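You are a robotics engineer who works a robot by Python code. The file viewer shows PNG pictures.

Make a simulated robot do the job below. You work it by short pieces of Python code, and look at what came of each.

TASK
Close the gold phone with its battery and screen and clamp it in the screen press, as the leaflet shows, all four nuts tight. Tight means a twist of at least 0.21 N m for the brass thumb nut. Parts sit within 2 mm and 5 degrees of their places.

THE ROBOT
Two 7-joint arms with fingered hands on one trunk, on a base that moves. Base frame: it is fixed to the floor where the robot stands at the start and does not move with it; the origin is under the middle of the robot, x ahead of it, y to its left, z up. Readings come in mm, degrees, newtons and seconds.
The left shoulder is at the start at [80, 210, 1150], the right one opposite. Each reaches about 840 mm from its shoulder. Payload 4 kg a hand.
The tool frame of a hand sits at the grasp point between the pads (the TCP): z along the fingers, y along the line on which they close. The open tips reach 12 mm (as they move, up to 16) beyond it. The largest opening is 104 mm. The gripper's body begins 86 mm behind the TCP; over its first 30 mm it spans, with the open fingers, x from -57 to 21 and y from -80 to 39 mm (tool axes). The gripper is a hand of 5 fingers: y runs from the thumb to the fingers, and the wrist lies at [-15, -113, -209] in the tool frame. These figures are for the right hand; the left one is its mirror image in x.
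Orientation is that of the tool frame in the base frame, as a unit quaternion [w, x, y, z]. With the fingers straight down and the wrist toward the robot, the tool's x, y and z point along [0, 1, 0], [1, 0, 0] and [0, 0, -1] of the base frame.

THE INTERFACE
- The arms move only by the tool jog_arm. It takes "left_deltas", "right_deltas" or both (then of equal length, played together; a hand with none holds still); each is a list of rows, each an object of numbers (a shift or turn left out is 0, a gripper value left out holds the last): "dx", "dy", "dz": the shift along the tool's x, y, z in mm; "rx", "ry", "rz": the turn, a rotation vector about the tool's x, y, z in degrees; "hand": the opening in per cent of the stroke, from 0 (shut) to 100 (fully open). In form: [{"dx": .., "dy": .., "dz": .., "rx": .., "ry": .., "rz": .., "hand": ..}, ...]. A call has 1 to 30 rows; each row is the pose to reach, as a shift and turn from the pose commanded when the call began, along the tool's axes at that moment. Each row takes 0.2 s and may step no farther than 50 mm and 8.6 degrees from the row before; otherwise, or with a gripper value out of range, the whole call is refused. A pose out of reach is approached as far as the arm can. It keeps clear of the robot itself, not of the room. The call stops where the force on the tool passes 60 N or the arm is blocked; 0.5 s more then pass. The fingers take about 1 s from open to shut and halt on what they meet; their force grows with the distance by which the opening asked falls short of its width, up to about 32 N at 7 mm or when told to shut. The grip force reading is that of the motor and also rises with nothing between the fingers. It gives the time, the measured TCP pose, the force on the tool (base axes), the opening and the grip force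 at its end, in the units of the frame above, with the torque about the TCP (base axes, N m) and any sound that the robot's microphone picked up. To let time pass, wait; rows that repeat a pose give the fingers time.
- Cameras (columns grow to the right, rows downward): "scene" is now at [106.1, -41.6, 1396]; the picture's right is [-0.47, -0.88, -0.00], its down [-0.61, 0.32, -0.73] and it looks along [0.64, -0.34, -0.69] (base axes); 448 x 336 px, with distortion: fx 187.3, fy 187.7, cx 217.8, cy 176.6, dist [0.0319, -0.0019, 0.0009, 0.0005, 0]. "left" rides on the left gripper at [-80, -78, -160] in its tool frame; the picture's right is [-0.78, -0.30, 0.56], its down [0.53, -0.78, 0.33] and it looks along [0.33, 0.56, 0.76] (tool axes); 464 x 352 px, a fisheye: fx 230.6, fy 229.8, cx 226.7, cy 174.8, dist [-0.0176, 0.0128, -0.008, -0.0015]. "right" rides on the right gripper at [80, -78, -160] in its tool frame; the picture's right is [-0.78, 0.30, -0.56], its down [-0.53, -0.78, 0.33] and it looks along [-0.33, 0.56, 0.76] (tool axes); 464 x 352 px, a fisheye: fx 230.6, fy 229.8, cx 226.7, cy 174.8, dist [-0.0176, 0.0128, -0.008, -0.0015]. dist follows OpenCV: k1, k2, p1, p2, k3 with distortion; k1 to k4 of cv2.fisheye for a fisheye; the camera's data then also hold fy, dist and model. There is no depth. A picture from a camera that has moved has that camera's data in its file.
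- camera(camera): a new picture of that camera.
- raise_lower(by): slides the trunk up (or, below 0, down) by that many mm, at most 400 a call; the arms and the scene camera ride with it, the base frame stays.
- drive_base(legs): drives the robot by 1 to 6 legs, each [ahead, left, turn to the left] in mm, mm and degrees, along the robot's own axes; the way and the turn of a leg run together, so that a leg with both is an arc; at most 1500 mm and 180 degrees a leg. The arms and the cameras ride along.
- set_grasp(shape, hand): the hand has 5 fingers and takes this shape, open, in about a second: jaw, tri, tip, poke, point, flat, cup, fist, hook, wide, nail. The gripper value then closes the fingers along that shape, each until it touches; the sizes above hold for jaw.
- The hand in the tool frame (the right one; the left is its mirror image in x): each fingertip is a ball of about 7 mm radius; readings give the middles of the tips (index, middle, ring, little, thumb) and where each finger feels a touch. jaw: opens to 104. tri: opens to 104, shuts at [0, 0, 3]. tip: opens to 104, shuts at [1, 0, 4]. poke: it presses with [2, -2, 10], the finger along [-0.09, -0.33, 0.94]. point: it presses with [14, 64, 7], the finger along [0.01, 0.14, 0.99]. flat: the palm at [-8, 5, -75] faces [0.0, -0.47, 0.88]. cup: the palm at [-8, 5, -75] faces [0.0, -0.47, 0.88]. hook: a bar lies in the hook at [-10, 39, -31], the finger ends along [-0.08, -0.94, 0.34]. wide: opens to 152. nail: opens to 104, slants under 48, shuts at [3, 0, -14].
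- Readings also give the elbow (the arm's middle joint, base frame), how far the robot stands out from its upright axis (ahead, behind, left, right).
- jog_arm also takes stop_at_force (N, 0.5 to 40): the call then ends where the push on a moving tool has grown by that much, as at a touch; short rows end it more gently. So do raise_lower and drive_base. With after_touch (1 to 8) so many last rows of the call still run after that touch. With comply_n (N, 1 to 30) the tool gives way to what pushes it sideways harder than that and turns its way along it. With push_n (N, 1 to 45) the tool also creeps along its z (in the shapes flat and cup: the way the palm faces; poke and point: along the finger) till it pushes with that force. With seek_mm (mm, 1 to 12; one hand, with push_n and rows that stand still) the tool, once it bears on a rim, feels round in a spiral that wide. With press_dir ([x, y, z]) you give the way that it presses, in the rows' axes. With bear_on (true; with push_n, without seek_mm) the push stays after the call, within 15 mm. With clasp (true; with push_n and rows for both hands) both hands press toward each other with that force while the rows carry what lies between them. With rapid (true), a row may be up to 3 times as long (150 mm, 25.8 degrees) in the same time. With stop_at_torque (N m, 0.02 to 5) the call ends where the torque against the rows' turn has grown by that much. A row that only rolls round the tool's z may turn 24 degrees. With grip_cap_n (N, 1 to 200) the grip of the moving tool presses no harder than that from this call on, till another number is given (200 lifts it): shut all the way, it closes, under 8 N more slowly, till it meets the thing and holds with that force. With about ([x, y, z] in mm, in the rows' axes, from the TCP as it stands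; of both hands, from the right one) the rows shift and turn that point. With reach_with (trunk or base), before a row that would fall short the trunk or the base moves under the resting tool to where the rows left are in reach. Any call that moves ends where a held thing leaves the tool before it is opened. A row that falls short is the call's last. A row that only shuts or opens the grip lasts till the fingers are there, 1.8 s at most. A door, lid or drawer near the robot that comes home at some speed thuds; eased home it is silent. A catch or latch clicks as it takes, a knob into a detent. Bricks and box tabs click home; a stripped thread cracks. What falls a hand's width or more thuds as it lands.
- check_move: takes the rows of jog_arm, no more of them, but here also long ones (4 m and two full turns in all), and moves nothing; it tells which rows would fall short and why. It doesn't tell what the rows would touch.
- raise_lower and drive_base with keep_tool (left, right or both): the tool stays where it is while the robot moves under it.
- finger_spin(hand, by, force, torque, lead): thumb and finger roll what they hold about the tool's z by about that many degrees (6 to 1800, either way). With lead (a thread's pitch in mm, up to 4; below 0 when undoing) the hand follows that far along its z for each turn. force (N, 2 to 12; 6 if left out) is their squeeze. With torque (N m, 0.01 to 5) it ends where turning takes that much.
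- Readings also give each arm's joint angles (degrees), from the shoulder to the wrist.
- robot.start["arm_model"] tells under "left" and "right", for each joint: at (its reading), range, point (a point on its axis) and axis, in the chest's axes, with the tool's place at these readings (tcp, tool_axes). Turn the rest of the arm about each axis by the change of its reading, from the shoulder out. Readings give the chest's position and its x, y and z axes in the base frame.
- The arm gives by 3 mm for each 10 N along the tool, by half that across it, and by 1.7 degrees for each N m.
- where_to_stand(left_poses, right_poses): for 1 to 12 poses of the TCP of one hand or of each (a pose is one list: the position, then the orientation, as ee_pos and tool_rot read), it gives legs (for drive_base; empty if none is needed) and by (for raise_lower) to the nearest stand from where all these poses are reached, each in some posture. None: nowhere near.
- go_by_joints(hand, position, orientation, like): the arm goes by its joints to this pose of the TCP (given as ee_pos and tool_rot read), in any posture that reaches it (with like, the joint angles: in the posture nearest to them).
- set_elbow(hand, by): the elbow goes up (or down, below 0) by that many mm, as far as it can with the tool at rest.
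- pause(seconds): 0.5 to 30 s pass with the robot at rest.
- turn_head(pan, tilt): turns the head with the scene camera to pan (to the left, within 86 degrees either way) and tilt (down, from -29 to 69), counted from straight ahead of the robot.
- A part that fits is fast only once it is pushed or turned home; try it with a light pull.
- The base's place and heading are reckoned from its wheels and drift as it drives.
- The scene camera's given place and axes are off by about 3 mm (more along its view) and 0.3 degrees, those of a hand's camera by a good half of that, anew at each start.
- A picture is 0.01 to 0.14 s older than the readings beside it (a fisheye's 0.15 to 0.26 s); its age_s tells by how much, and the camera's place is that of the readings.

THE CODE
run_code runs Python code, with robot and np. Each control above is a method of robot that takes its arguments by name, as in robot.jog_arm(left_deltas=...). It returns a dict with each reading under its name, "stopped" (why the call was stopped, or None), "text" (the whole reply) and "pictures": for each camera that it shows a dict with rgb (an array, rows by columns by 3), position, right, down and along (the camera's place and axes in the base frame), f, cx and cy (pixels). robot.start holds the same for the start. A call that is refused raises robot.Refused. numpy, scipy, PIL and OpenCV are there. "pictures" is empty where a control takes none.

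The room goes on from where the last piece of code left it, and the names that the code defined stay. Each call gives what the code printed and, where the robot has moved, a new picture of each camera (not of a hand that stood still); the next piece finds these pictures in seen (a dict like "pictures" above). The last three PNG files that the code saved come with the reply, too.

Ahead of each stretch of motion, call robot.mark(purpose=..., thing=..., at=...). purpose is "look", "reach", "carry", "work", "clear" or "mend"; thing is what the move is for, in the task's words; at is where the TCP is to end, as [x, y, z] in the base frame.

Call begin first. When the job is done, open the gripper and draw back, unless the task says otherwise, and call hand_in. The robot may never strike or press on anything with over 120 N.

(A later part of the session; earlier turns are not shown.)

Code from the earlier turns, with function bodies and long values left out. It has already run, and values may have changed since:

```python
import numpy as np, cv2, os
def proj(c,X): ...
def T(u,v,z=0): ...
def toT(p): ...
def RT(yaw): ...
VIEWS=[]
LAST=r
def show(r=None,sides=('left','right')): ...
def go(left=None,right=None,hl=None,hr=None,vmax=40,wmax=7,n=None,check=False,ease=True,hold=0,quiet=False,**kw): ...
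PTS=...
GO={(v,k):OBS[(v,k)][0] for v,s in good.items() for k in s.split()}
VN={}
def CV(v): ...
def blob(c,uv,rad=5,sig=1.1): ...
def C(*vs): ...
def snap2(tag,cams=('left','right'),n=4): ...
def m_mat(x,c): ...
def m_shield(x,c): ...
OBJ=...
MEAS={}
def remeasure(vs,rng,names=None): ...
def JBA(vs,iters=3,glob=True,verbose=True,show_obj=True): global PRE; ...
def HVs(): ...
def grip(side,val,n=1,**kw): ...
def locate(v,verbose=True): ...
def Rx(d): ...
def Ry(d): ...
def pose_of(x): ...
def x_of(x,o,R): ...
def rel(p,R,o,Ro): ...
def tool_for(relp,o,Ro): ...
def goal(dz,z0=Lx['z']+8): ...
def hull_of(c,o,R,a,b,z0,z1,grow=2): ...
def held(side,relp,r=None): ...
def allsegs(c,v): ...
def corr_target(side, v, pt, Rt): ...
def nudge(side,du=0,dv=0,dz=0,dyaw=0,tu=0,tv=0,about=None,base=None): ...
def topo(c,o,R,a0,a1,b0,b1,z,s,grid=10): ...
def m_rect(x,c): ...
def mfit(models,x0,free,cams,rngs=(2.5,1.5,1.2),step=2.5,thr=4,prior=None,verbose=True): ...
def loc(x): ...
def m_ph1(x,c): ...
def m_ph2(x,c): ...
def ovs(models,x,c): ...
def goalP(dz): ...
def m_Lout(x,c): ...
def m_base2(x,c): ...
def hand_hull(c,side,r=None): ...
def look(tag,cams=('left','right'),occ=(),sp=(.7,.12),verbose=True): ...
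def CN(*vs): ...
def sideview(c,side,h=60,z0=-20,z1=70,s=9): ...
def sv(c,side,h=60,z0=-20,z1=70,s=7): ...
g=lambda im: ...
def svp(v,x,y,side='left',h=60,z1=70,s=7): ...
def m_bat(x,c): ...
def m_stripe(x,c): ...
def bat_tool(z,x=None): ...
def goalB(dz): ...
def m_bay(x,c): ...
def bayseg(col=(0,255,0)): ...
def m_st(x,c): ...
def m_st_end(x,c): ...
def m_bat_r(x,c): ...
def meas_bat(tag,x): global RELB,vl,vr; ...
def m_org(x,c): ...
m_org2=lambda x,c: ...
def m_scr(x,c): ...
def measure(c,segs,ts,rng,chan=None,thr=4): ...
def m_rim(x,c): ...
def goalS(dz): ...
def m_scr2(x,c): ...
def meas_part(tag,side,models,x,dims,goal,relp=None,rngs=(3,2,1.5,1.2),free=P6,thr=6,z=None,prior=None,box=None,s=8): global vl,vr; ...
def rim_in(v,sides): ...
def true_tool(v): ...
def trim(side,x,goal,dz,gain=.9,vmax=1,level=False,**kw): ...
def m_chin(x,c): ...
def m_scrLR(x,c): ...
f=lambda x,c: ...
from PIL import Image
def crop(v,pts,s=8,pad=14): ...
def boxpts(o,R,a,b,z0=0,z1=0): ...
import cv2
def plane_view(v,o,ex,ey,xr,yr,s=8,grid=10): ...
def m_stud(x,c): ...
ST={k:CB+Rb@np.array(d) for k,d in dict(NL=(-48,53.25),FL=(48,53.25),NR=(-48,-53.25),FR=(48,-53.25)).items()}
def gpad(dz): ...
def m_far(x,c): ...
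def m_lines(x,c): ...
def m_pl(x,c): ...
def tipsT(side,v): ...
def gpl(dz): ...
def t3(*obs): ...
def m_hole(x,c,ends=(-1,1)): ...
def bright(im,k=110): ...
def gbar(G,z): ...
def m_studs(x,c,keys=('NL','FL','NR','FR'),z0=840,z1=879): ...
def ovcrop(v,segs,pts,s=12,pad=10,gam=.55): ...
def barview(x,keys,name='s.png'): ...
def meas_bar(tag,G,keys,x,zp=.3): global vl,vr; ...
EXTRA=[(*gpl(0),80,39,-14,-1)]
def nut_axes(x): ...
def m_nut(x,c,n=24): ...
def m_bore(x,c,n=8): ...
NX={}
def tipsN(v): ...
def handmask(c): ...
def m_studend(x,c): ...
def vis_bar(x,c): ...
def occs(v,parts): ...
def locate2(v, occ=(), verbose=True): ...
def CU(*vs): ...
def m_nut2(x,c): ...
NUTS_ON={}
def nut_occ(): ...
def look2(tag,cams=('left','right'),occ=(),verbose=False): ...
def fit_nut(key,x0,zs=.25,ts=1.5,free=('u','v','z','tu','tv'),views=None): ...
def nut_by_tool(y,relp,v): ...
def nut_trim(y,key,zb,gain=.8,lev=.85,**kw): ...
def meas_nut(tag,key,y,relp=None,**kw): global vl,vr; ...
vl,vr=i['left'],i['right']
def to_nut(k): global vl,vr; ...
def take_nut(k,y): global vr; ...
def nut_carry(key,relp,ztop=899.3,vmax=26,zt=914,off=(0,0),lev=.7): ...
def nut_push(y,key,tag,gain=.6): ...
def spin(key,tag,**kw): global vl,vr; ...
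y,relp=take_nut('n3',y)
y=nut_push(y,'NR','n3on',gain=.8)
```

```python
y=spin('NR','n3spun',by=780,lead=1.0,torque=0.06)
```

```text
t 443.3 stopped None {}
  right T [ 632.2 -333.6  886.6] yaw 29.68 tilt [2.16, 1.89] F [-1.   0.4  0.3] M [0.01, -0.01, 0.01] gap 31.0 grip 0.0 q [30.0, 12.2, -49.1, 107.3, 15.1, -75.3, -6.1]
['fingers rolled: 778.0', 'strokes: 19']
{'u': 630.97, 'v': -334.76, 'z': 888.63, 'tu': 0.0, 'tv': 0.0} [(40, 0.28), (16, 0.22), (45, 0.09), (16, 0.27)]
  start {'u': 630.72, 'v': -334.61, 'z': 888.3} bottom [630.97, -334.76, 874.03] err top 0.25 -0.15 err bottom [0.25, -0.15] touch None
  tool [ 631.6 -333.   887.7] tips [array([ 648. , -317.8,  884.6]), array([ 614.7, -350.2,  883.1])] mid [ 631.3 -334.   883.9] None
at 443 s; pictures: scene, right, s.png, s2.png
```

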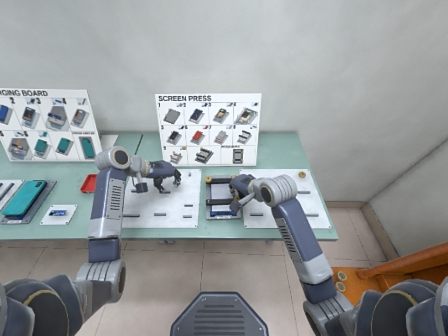

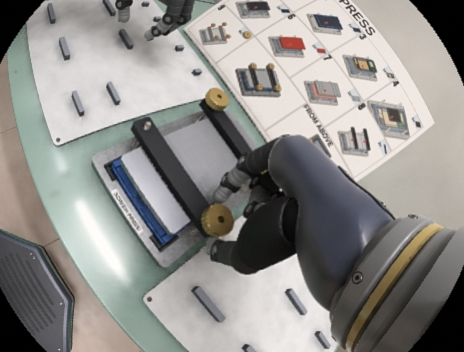

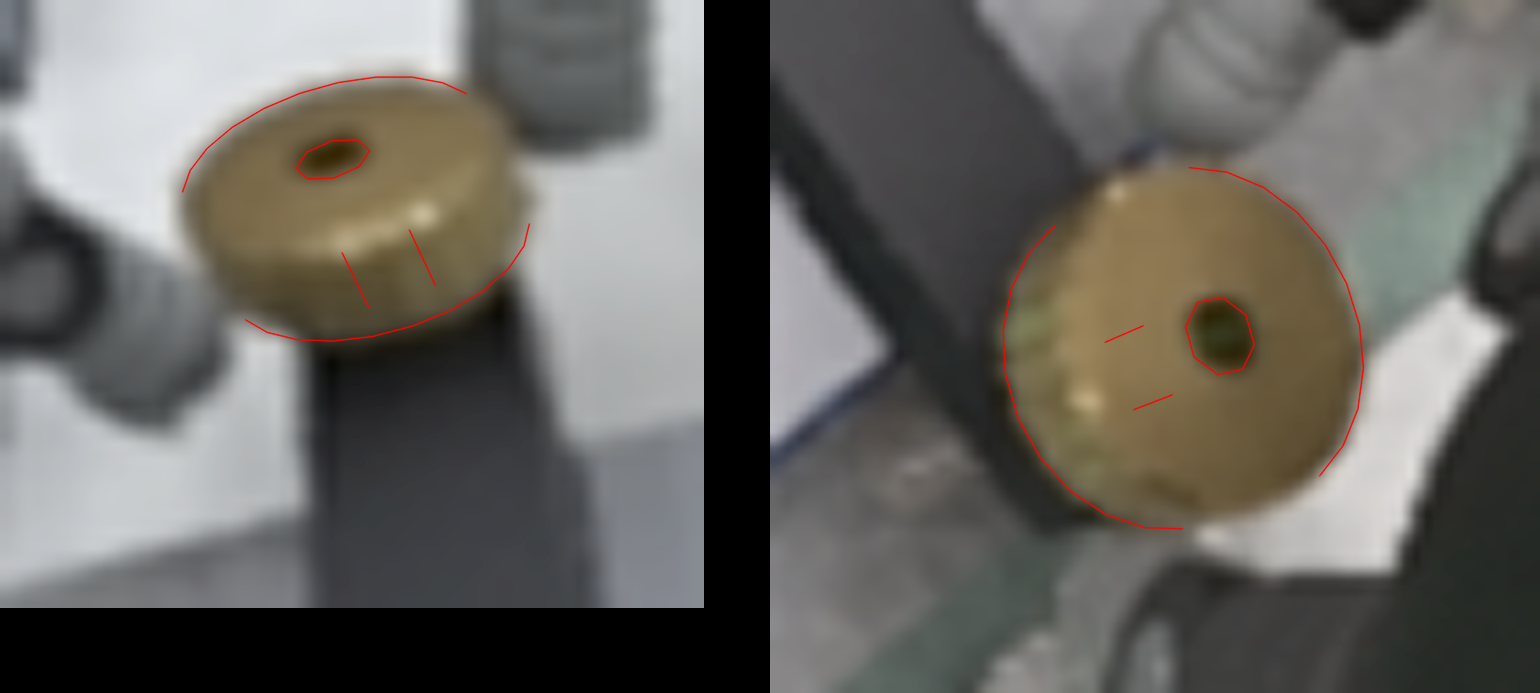

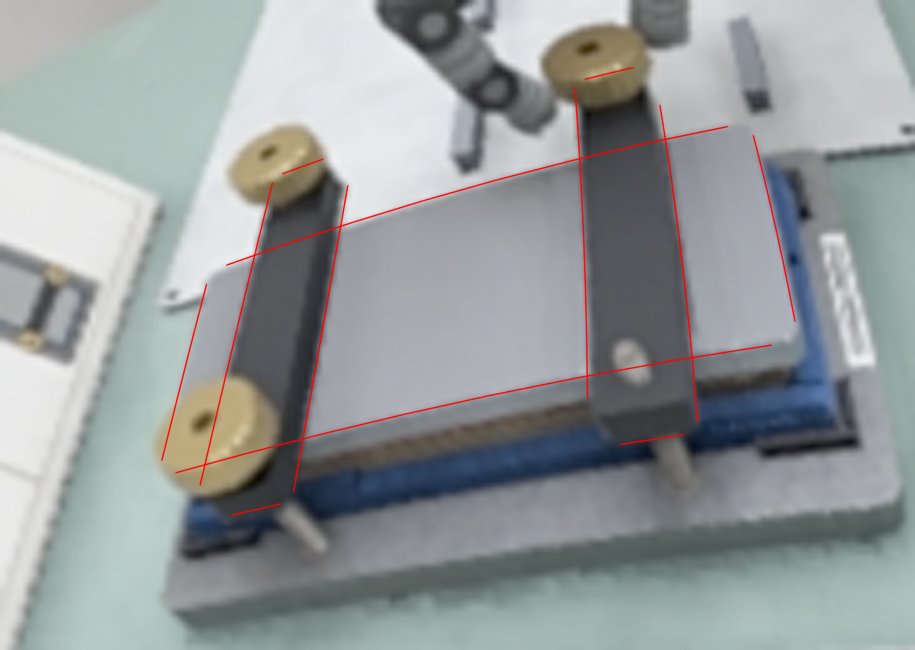

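```python
n=NX['n4']; txt=go(right=[(T(700,-480,905),RT(30)),(T(n['u'],n['v'],870),RT(30)),(T(n['u'],n['v'],838),RT(30))],check=True); print(txt[:200])
assert txt.startswith('every row')
y=to_nut('n4'); print(LAST['right_fingertips'])
```

```text
every row is in reach
right fingertips at the last pose, as now bent (base frame): [[685.0, -736.0, 835.0], [668.0, -758.0, 890.0], [671.0, -774.0, 898.0], [674.0, -784.0, 905.0], [647.0, -763.0, 836.
[([632.0, -334.0, 896.0], 30), ([638.0, -345.0, 907.0], 30), ([650.0, -367.0, 910.0], 30), ([662.0, -390.0, 909.0], 30), ([673.0, -413.0, 908.0], 30), ([685.0, -436.0, 907.0], 30), ([697.0, -459.0, 906.0], 30), ([709.0, -482.0, 905.0], 30), ([721.0, -505.0, 904.0], 30), ([733.0, -528.0, 903.0], 30), ([744.0, -551.0, 902.0], 30), ([756.0, -573.0, 901.0], 30), ([767.0, -595.0, 895.0], 30), ([778.0, -615.0, 882.0], 30), ([783.0, -624.0, 870.0], 30), ([783.0, -626.0, 862.0], 30)]
t 447.6 stopped None {}
  right T [ 784.2 -626.   863.4] yaw 30.11 tilt [0.31, -0.15] F [-0.  -0.5 -1.1] M [0.02, 0.03, -0.02] gap 38.3 grip 0.2 q [40.9, 46.6, -30.9, 54.3, 49.3, -70.3, -49.4]
  tool [ 782.9 -627.6  862.7] tips [array([ 805.5, -614.3,  858.9]), array([ 759.4, -640.6,  859.8])] mid [ 782.4 -627.4  859.4] None
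{'u': 783.27, 'v': -626.2, 'z': 839.6, 'tu': 0.0, 'tv': 0.0} [(47, 0.2), (16, 0.09)]
[[0.3, 26.2, 3.8], [-9.5, -3.5, -47.2], [-24.0, -7.5, -54.7], [-36.8, -8.0, -60.3], [0.6, -26.9, 2.9]]
at 448 s; pictures: scene, right
```

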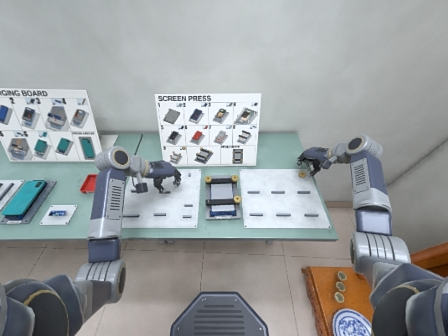

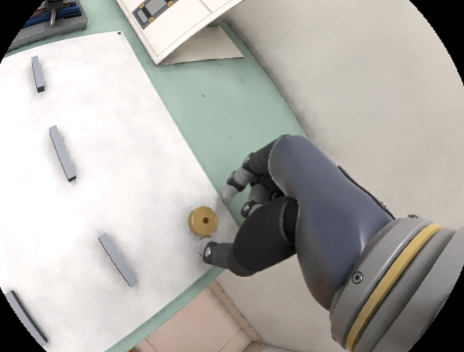

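```python
y,relp=take_nut('n4',y)
assert 20<LAST['right_finger_gap']<29 and LAST['right_grasp_force']>8
txt=go(right=[(T(700,-420,914),RT(30)),(T(*ST['NL'],900),RT(30)),(T(*ST['NL'],885),RT(30))],check=True); print(txt[:100]); assert txt.startswith('every row')
r=nut_carry('NL',relp,zt=914,lev=.6,vmax=30,off=(-.8,-1.2))
OBJ['studs']['x']['keys']=()
y=meas_nut('n4over','NL',y,relp)
```

```text
t 449.4 stopped None {}
  right T [ 782.7 -624.2  838.4] yaw 30.11 tilt [0.06, -0.15] F [ 0.2 -0.2 -0.8] M [0.01, 0.03, 0.0] gap 38.3 grip 0.0 q [40.0, 45.4, -30.7, 51.1, 49.5, -67.1, -51.8]
  tool [ 783.1 -624.2  839.2] tips [array([ 805.7, -610.9,  835.5]), array([ 759.5, -637.1,  836.3])] mid [ 782.6 -624.   835.9] None
{'u': 783.22, 'v': -626.31, 'z': 839.6, 'tu': 0.0, 'tv': 0.0} [(43, 0.13), (16, 0.1)]
  offset in tool [-1.9 -0.4  0.7]
t 451.1 stopped None {}
  right T [ 785.9 -627.1  836.7] yaw 30.01 tilt [0.05, -0.15] F [-0.3 -0.1 -0.6] M [-0.01, 0.01, 0.03] gap 27.1 grip 10.1 q [39.9, 45.7, -30.5, 50.4, 49.7, -66.9, -52.3]
[[-0.4, 19.5, 2.8], [-9.4, -4.6, -53.9], [-24.1, -6.2, -62.4], [-36.1, -8.6, -66.9], [1.1, -19.5, 3.1]] [[0.8, 13.8, 2.7], None, None, None, [1.1, -12.9, 1.6]]
{'u': 784.82, 'v': -625.36, 'z': 839.6, 'tu': -0.99, 'tv': 2.38} [(38, 0.11), (16, 0.14)]
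[ 0.4  0.8 -1.8]
every row is in reach
right fingertips at the last pose, as now bent (base frame): [[595.0, -323.0, 
[[786.0, -627.0, 838.0], [786.0, -627.0, 842.0], [786.0, -627.0, 852.0], [780.0, -613.0, 868.0], [772.0, -592.0, 886.0], [763.0, -571.0, 904.0], [753.0, -547.0, 912.0], [742.0, -520.0, 912.0], [731.0, -493.0, 912.0], [721.0, -466.0, 913.0], [710.0, -439.0, 913.0], [699.0, -412.0, 913.0], [688.0, -385.0, 913.0], [677.0, -358.0, 913.0], [666.0, -331.0, 914.0], [655.0, -304.0, 914.0], [644.0, -278.0, 914.0], [634.0, -251.0, 910.0], [626.0, -233.0, 904.0], [625.0, -230.0, 897.0]] [1.5 0.4]
t 456.3 stopped None {}
  right T [ 623.8 -230.1  900.6] yaw 30.43 tilt [1.31, 0.65] F [0.7 0.3 0.1] M [-0.04, -0.02, 0.02] gap 26.8 grip 10.1 q [8.1, 24.3, -51.4, 100.9, 8.3, -78.4, 18.1]
{'u': 625.82, 'v': -232.18, 'z': 900.6, 'tu': 0.95, 'tv': 1.04} [(25, 0.41), (14, 0.69), (38, 0.29), (16, 0.36)]
  start {'u': 624.05, 'v': -231.93, 'z': 903.39, 'tu': -0.52, 'tv': 1.12} bottom [625.55, -231.94, 886.0] err top -0.44 -3.97 err bottom [-0.71, -3.73] touch [[-0.5, 13.9, 3.4], None, None, None, [0.6, -13.1, 2.0]]
at 456 s; pictures: scene, right, s.png
```

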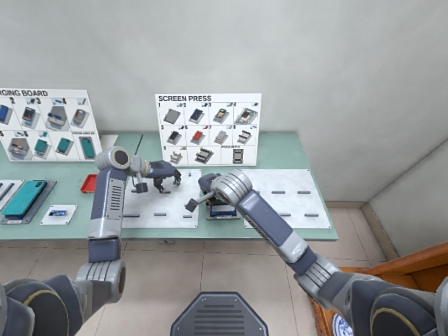

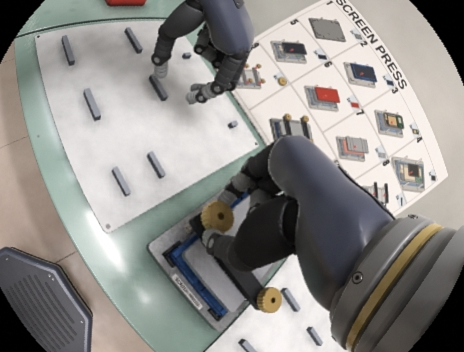

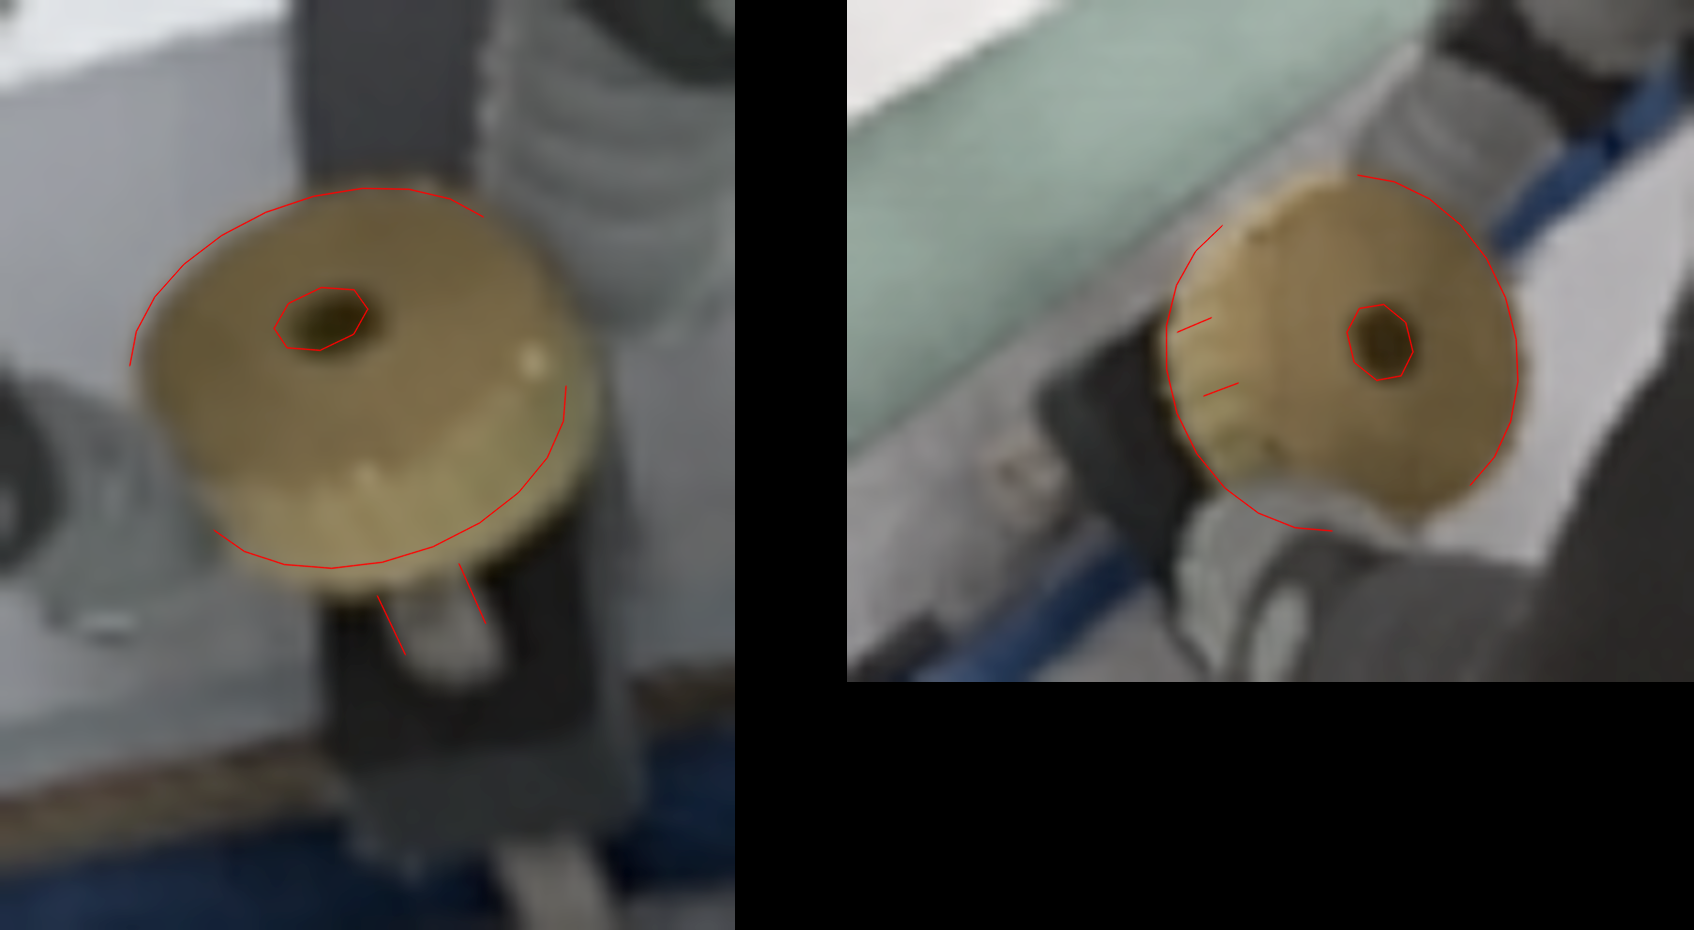

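```python
show(); 
for v in (vl,vr): locate2(v,[(T(625,-231,900),np.eye(3),18,18,-16,2)]+nut_occ())
i=look2('n4over_b',occ=[(T(625,-231,900),np.eye(3),18,18,-16,2)],verbose=True); vl,vr=i['left'],i['right']
y=fit_nut('NL',nut_by_tool(y,relp,vr),zs=.6)
c=CV(vr); segs=sum([o['m'](o['x'],c) for n_,o in OBJ.items() if o['v0']<=vr<=o['v1']],[])
im=np.asarray(c['rgb'])[0:352,0:330]; s=4; im=cv2.resize(im,None,fx=s,fy=s,interpolation=cv2.INTER_CUBIC)
for sg in segs:
    P=sg[0]+np.linspace(0,1,20)[:,None]*(sg[1]-sg[0]); uv=(proj(c,P)+.5)*s-.5
    cv2.polylines(im,[np.round(uv*16).astype(np.int32)],False,(255,0,0),1,cv2.LINE_AA,4)
Image.fromarray(im).save('s2.png')
```

```text
t 456.3 stopped None {}
  left T [685.  -79.  883.8] yaw -54.58 tilt [0.45, -0.19] F [-0.  -0.5 -1. ] M [0.0, 0.02, 0.01] gap 32.2 grip 0.0 q [29.1, 27.5, -23.9, 86.0, 42.5, -88.9, -52.8]
  right T [ 623.8 -230.1  900.6] yaw 30.43 tilt [1.31, 0.65] F [0.7 0.3 0.1] M [-0.04, -0.02, 0.02] gap 26.8 grip 10.1 q [8.1, 24.3, -51.4, 100.9, 8.3, -78.4, 18.1]
189 left n4over dT [-0.11, -0.64, 1.51] [-0.0, 0.03, -0.05] sd [0.34, 0.42, 0.29] 153 0.1
     {'matA': 104, 'Lout': 15, 'base': 34}
190 right n4over dT [2.05, -1.46, -0.53] [-0.25, 0.02, -0.04] sd [0.32, 0.53, 0.36] 77 0.12
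     {'matA': 35, 'Lout': 10, 'base': 26, 'barN': 6}
191 left n4over_b dT [-0.11, -0.63, 1.54] [-0.0, 0.04, -0.05] sd [0.34, 0.42, 0.29] 153 0.09
     {'matA': 104, 'Lout': 15, 'base': 34}
192 right n4over_b dT [2.05, -1.19, -0.76] [-0.25, 0.01, -0.04] sd [0.32, 0.54, 0.38] 74 0.14
     {'matA': 35, 'Lout': 9, 'base': 24, 'barN': 6}
{'u': 625.71, 'v': -232.11, 'z': 900.66, 'tu': 0.41, 'tv': 0.84} [(25, 0.4), (15, 0.64), (38, 0.26), (16, 0.4)]
  start {'u': 624.05, 'v': -231.9, 'z': 903.36, 'tu': -0.52, 'tv': 1.12} bottom [625.5, -232.01, 886.06] err top -0.55 -3.9 err bottom [-0.77, -3.8] touch [[-0.5, 13.9, 3.4], None, None, None, [0.6, -13.1, 2.0]]
at 456 s; pictures: s.png, s2.png
```

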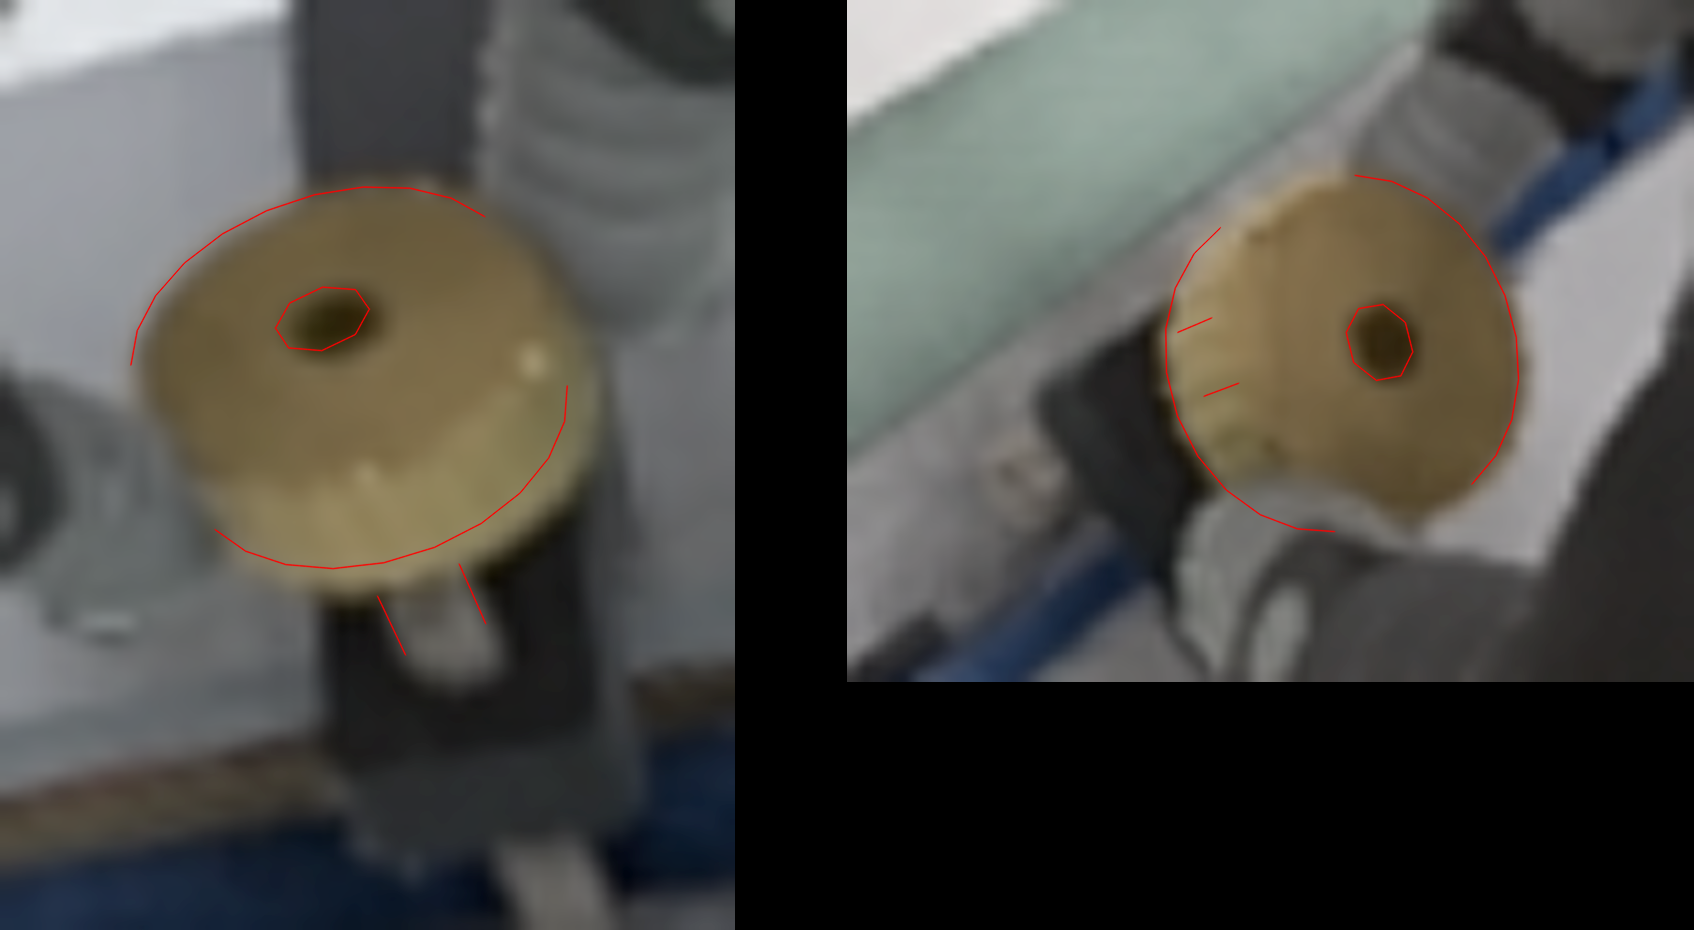

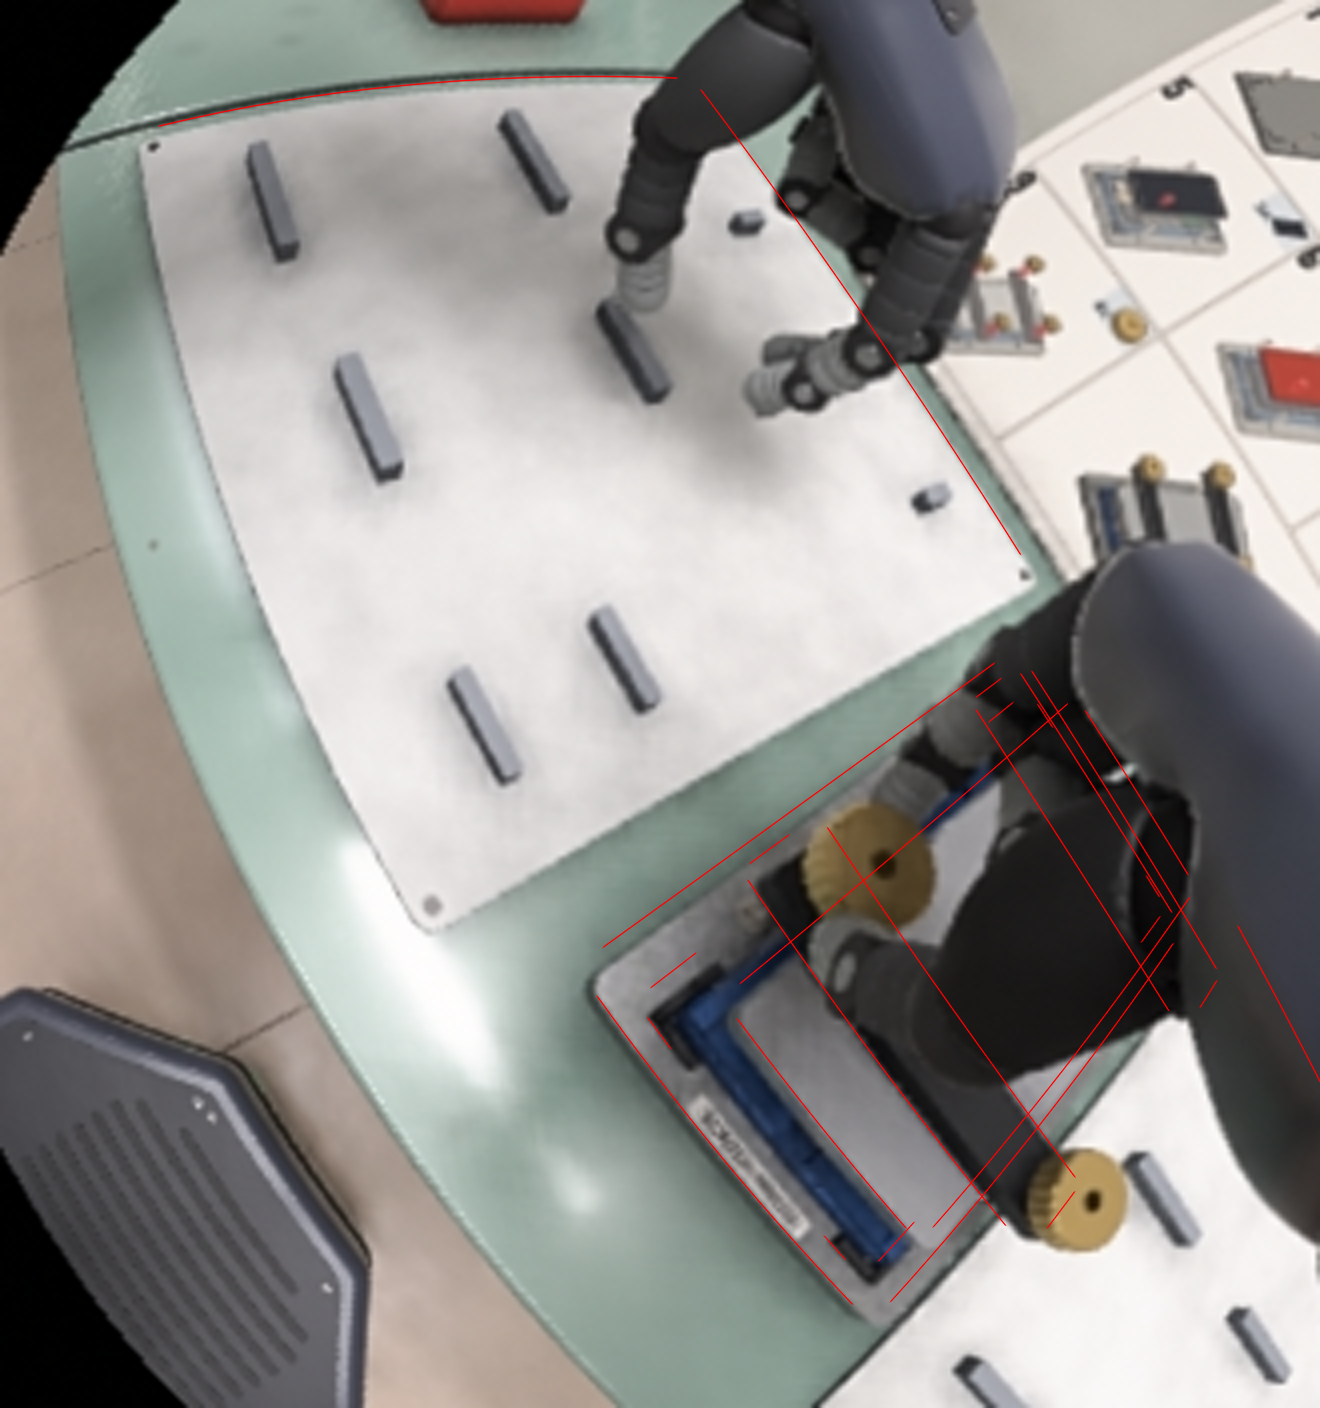

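```python
def pin(v,rad=6):
    c=CV(v); out={}
    for k,z in NUTS_ON.items(): PTS['nut'+k]=T(*ST[k],z)
    mk=handmask(dict(c,extra=VIEWS[v]['xh'],nosat=False))
    for k in ['aNL','aNR','aFR','aFL','bNL','bFL','bFR','bNR']+['nut'+k for k in NUTS_ON]:
        GO.pop((v,k),None)
        d=PTS[k]-c['position']
        if d@c['along']<.4*np.linalg.norm(d): continue
        uv=proj(c,PTS[k])
        if not(8<uv[0]<455 and 8<uv[1]<343) or mk[int(uv[1]),int(uv[0])]: continue
        b=blob(c,uv,rad,1.3)
        if b is not None and b[1]>6: GO[(v,k)]=b[0]; out[k]=(np.round(b[0]-uv,1).tolist(),round(b[1]))
    return out
VN[vr]=np.zeros(6)
for k in list(MEAS):
    if k[0]==vr: MEAS.pop(k)
print(pin(vr)); VIEWS[vr]['sp']=(1.2,.12); JBA([vr],glob=False); print(pin(vr,3))
_rm=remeasure
def locate3(v,occ=(),verbose=True):
    for rng in (1.5,1.2):
        occs(v,list(EXTRA)+list(occ)); remeasure([v],rng,[n for n in OBJ if n not in('barF','barN','studs')])
        occs(v,list(occ)); remeasure([v],rng,['barF','barN','studs'])
        JBA([v],glob=False,verbose=verbose and rng==1.2)
    if verbose: print('    ',{k[1]:len(m[0]) for k,m in MEAS.items() if k[0]==v},pin(v,2))
oc=[(T(625,-229,900),np.eye(3),18,18,-16,2)]+nut_occ()
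locate3(vr,oc); print(pin(vl,3)); locate3(vl,oc)
print(toT(CV(vl)['position']),toT(CV(vl-4)['position']) ,toT(CV(151)['position']))
y=fit_nut('NL',nut_by_tool(y,relp,vr),zs=.6)
```

```text
{'aNL': ([-0.9, 0.8], 26), 'aNR': ([-0.3, 3.2], 20), 'nutNR': ([0.7, 3.2], 29)}
192 right n4over_b dT [1.86, 2.38, -0.91] [0.03, -0.06, 0.07] sd [0.43, 0.4, 0.32] 1 0.0
{'aNL': ([0.0, -0.1], 26), 'aNR': ([-0.0, 0.1], 20), 'nutNR': ([0.0, 0.0], 29)}
192 right n4over_b dT [2.17, 2.22, -0.91] [0.07, -0.01, 0.05] sd [0.26, 0.25, 0.25] 121 0.15
     {'matA': 62, 'Lout': 17, 'base': 30, 'barN': 12} {'aNL': ([0.1, -0.1], 26), 'aNR': ([0.1, 0.1], 20), 'nutNR': ([-0.0, 0.0], 29)}
{'aNR': ([0.1, 0.7], 35), 'aFL': ([-0.0, -0.4], 26), 'bNL': ([0.1, -0.3], 19), 'nutFL': ([0.4, -0.0], 19)}
191 left n4over_b dT [-0.15, -0.71, 1.63] [0.0, 0.03, 0.01] sd [0.31, 0.31, 0.24] 153 0.12
     {'matA': 104, 'Lout': 15, 'base': 34} {'aNR': ([0.0, 0.6], 35), 'aFL': ([-0.0, -0.2], 26), 'bNL': ([-0.1, -0.3], 19), 'nutFL': ([0.3, 0.0], 19)}
[ 573.2  -62.9 1041.3] [ 675.3 -593.9 1000.9] [ 573.5  -62.6 1041.6]
{'u': 623.64, 'v': -227.19, 'z': 903.76, 'tu': -2.42, 'tv': 0.9} [(41, 0.26), (16, 0.2), (38, 0.18), (16, 0.23)]
  start {'u': 624.1, 'v': -227.43, 'z': 902.98, 'tu': -0.2, 'tv': 1.16} bottom [623.41, -227.81, 889.17] err top -2.62 1.02 err bottom [-2.85, 0.4] touch [[-0.5, 13.9, 3.4], None, None, None, [0.6, -13.1, 2.0]]
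at 456 s; pictures: s.png
```

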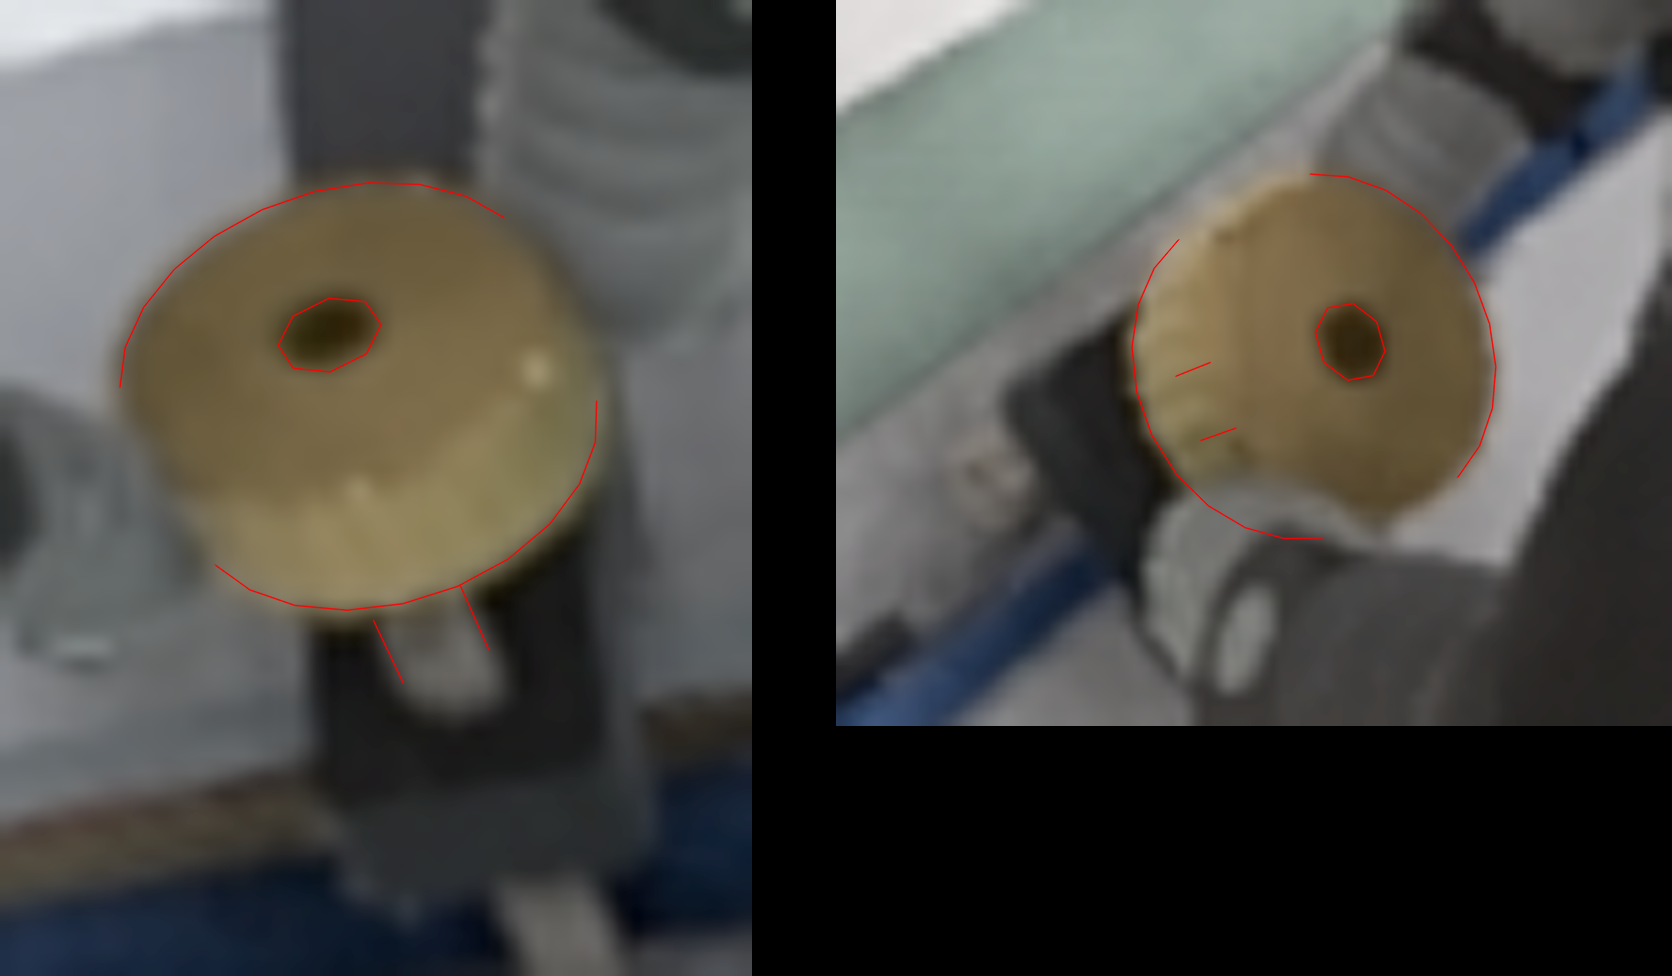

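```python
def look2(tag,cams=('left','right'),occ=(),verbose=False):
    idx=snap2(tag,cams)
    for k,v in idx.items():
        VIEWS[v]['sp']=(1.2,.12); c=CV(v); h=hand_hull(c,'left' if k=='right' else 'right'); VIEWS[v]['xh']=[h] if h is not None else []
        VN[v]=np.zeros(6); pin(v,5); JBA([v],glob=False,verbose=False); pin(v,2.5)
        locate3(v,list(occ)+nut_occ(),verbose)
    return idx
r=nut_trim(y,'NL',882.5,gain=.8,lev=.3)
y=meas_nut('n4low','NL',y); print(pin(vr,2),pin(vl,2))
```

```text
t 458.4 stopped None {}
  right T [ 625.2 -231.2  893.1] yaw 30.27 tilt [1.61, 1.02] F [ 0.3  0.5 -0.8] M [-0.03, 0.0, 0.03] gap 26.8 grip 10.0 q [8.9, 23.1, -51.5, 100.2, 7.9, -76.4, 17.2]
{'u': 625.91, 'v': -228.63, 'z': 896.44, 'tu': -2.3, 'tv': 0.33} [(40, 0.25), (16, 0.27), (38, 0.17), (16, 0.23)]
  start {'u': 626.05, 'v': -228.63, 'z': 896.27, 'tu': -1.95, 'tv': 0.46} bottom [625.82, -229.22, 881.85] err top -0.35 -0.42 err bottom [-0.44, -1.01] touch [[0.1, 14.0, 2.5], None, None, None, [1.1, -13.3, 2.2]]
{'aNR': ([0.1, -0.0], 21), 'nutNR': ([-0.0, 0.2], 27)} {'aNR': ([0.0, 0.6], 35), 'aFL': ([-0.1, -0.2], 27), 'bNL': ([-0.1, -0.3], 19), 'nutFL': ([0.2, 0.1], 20)}
at 458 s; pictures: scene, right, s.png
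```

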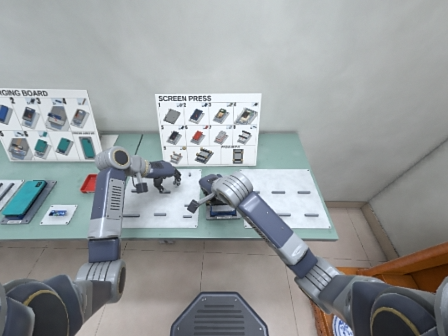

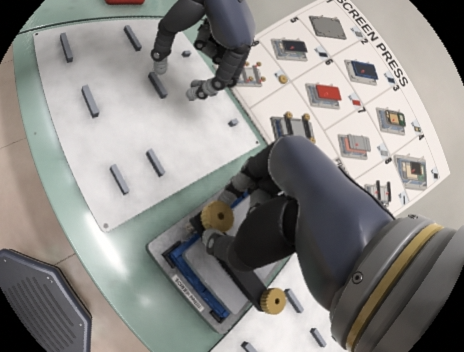

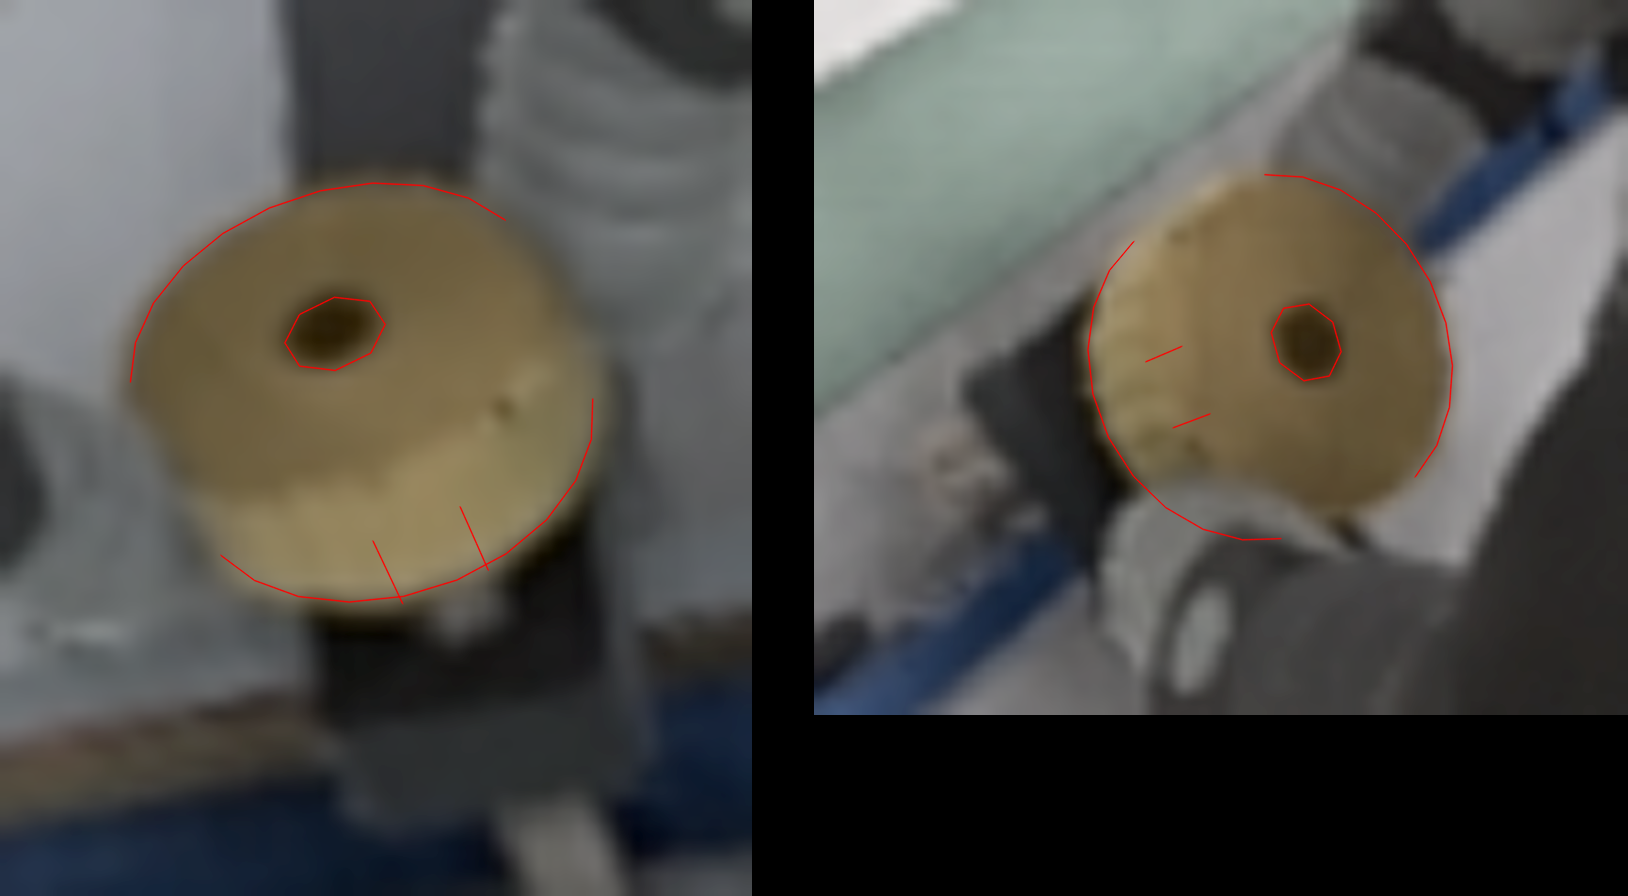

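```python
y=nut_push(y,'NL','n4on',gain=.8)
```

```text
t 460.0 stopped None {}
  right T [ 625.2 -230.2  888.6] yaw 30.27 tilt [1.97, 1.23] F [0.5 0.8 2.2] M [0.02, -0.03, 0.02] gap 26.7 grip 9.9 q [9.1, 22.4, -51.7, 99.6, 7.4, -75.1, 16.9]
{'u': 626.25, 'v': -228.09, 'z': 891.59, 'tu': -2.11, 'tv': 0.38} [(40, 0.2), (16, 0.26), (39, 0.1), (16, 0.28)]
  start {'u': 626.05, 'v': -228.12, 'z': 890.94, 'tu': -2.21, 'tv': 0.27} bottom [626.15, -228.63, 877.0] err top -0.01 0.11 err bottom [-0.11, -0.43] touch [[0.2, 13.7, 3.1], None, None, None, [0.0, -12.9, 2.2]]
at 460 s; pictures: scene, right, s.png
```

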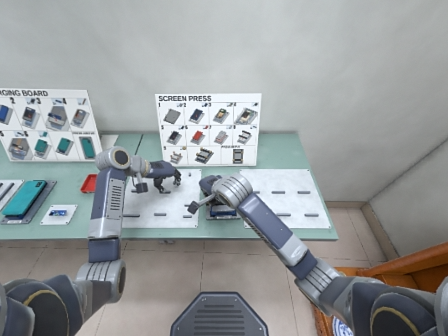

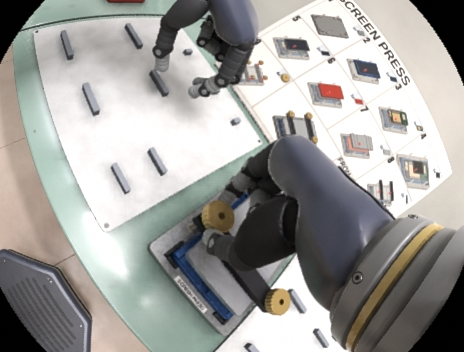

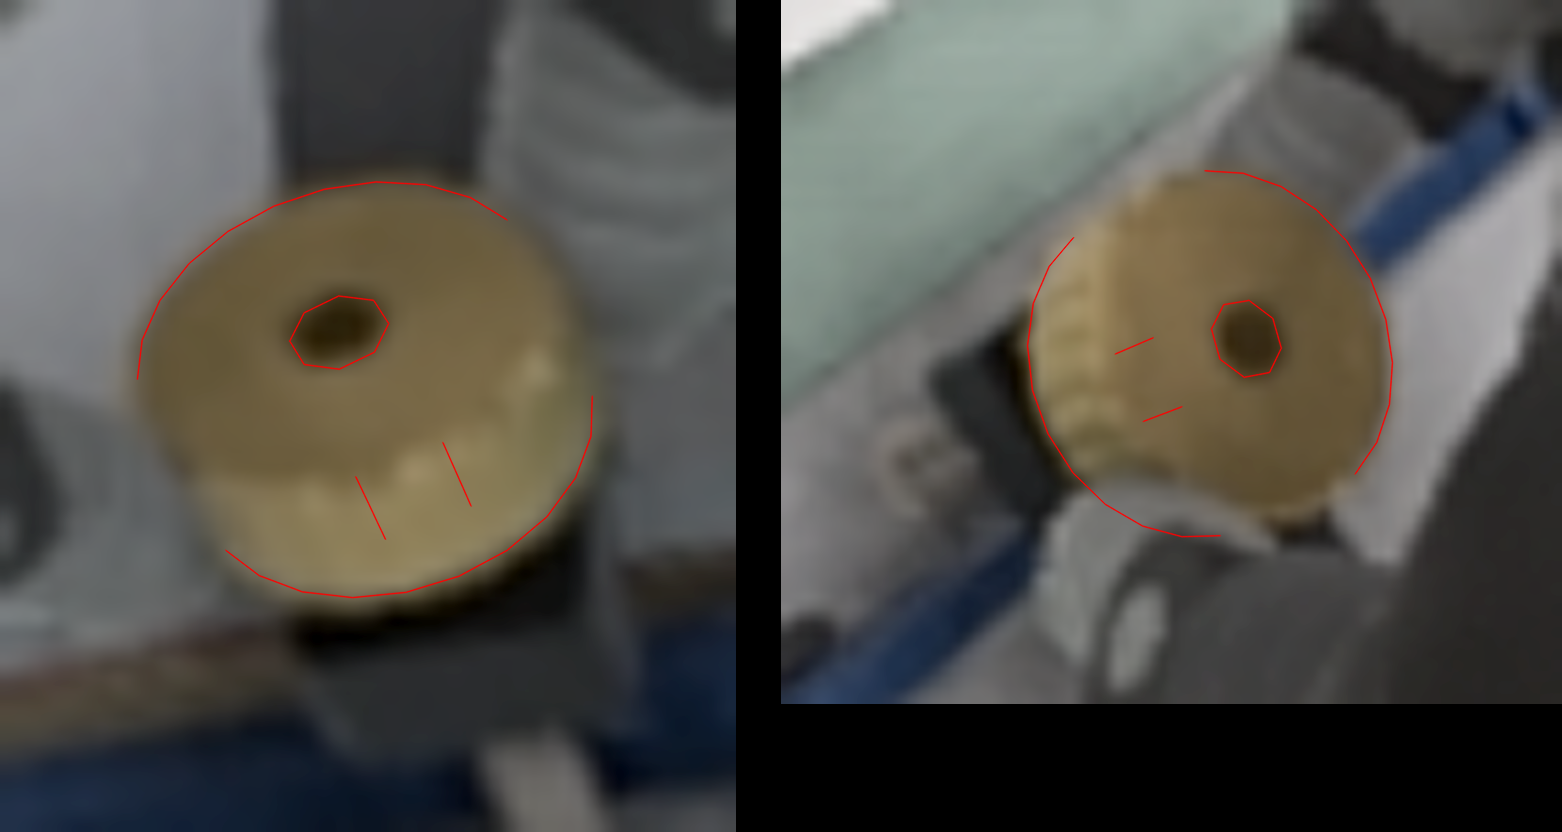

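```python
y=spin('NL','n4spun',by=1300,lead=1.0,torque=0.06)
```

```text
t 507.7 stopped the twist at the wrist rose to the torque asked for {}
  right T [ 625.7 -230.1  883.9] yaw 29.85 tilt [1.71, 1.47] F [ 0.2 -0.5 -0.6] M [0.01, -0.01, -0.01] gap 34.1 grip 0.1 q [9.2, 21.7, -51.6, 99.3, 7.1, -74.3, 17.2]
['fingers rolled: 1032.0', 'strokes: 24', 'stopped: the twist at the wrist rose to the torque asked for']
{'u': 626.13, 'v': -228.07, 'z': 888.09, 'tu': 0.0, 'tv': 0.0} [(40, 0.47), (16, 0.11), (45, 0.08), (16, 0.25)]
  start {'u': 626.26, 'v': -228.21, 'z': 888.3} bottom [626.13, -228.07, 873.49] err top -0.13 0.13 err bottom [-0.13, 0.13] touch None
  tool [ 626.6 -228.9  884. ] tips [array([ 646.8, -218.3,  880.2]), array([ 606.9, -240.5,  881. ])] mid [ 626.8 -229.4  880.6] None
at 508 s; pictures: scene, right, s.png, s2.png
```

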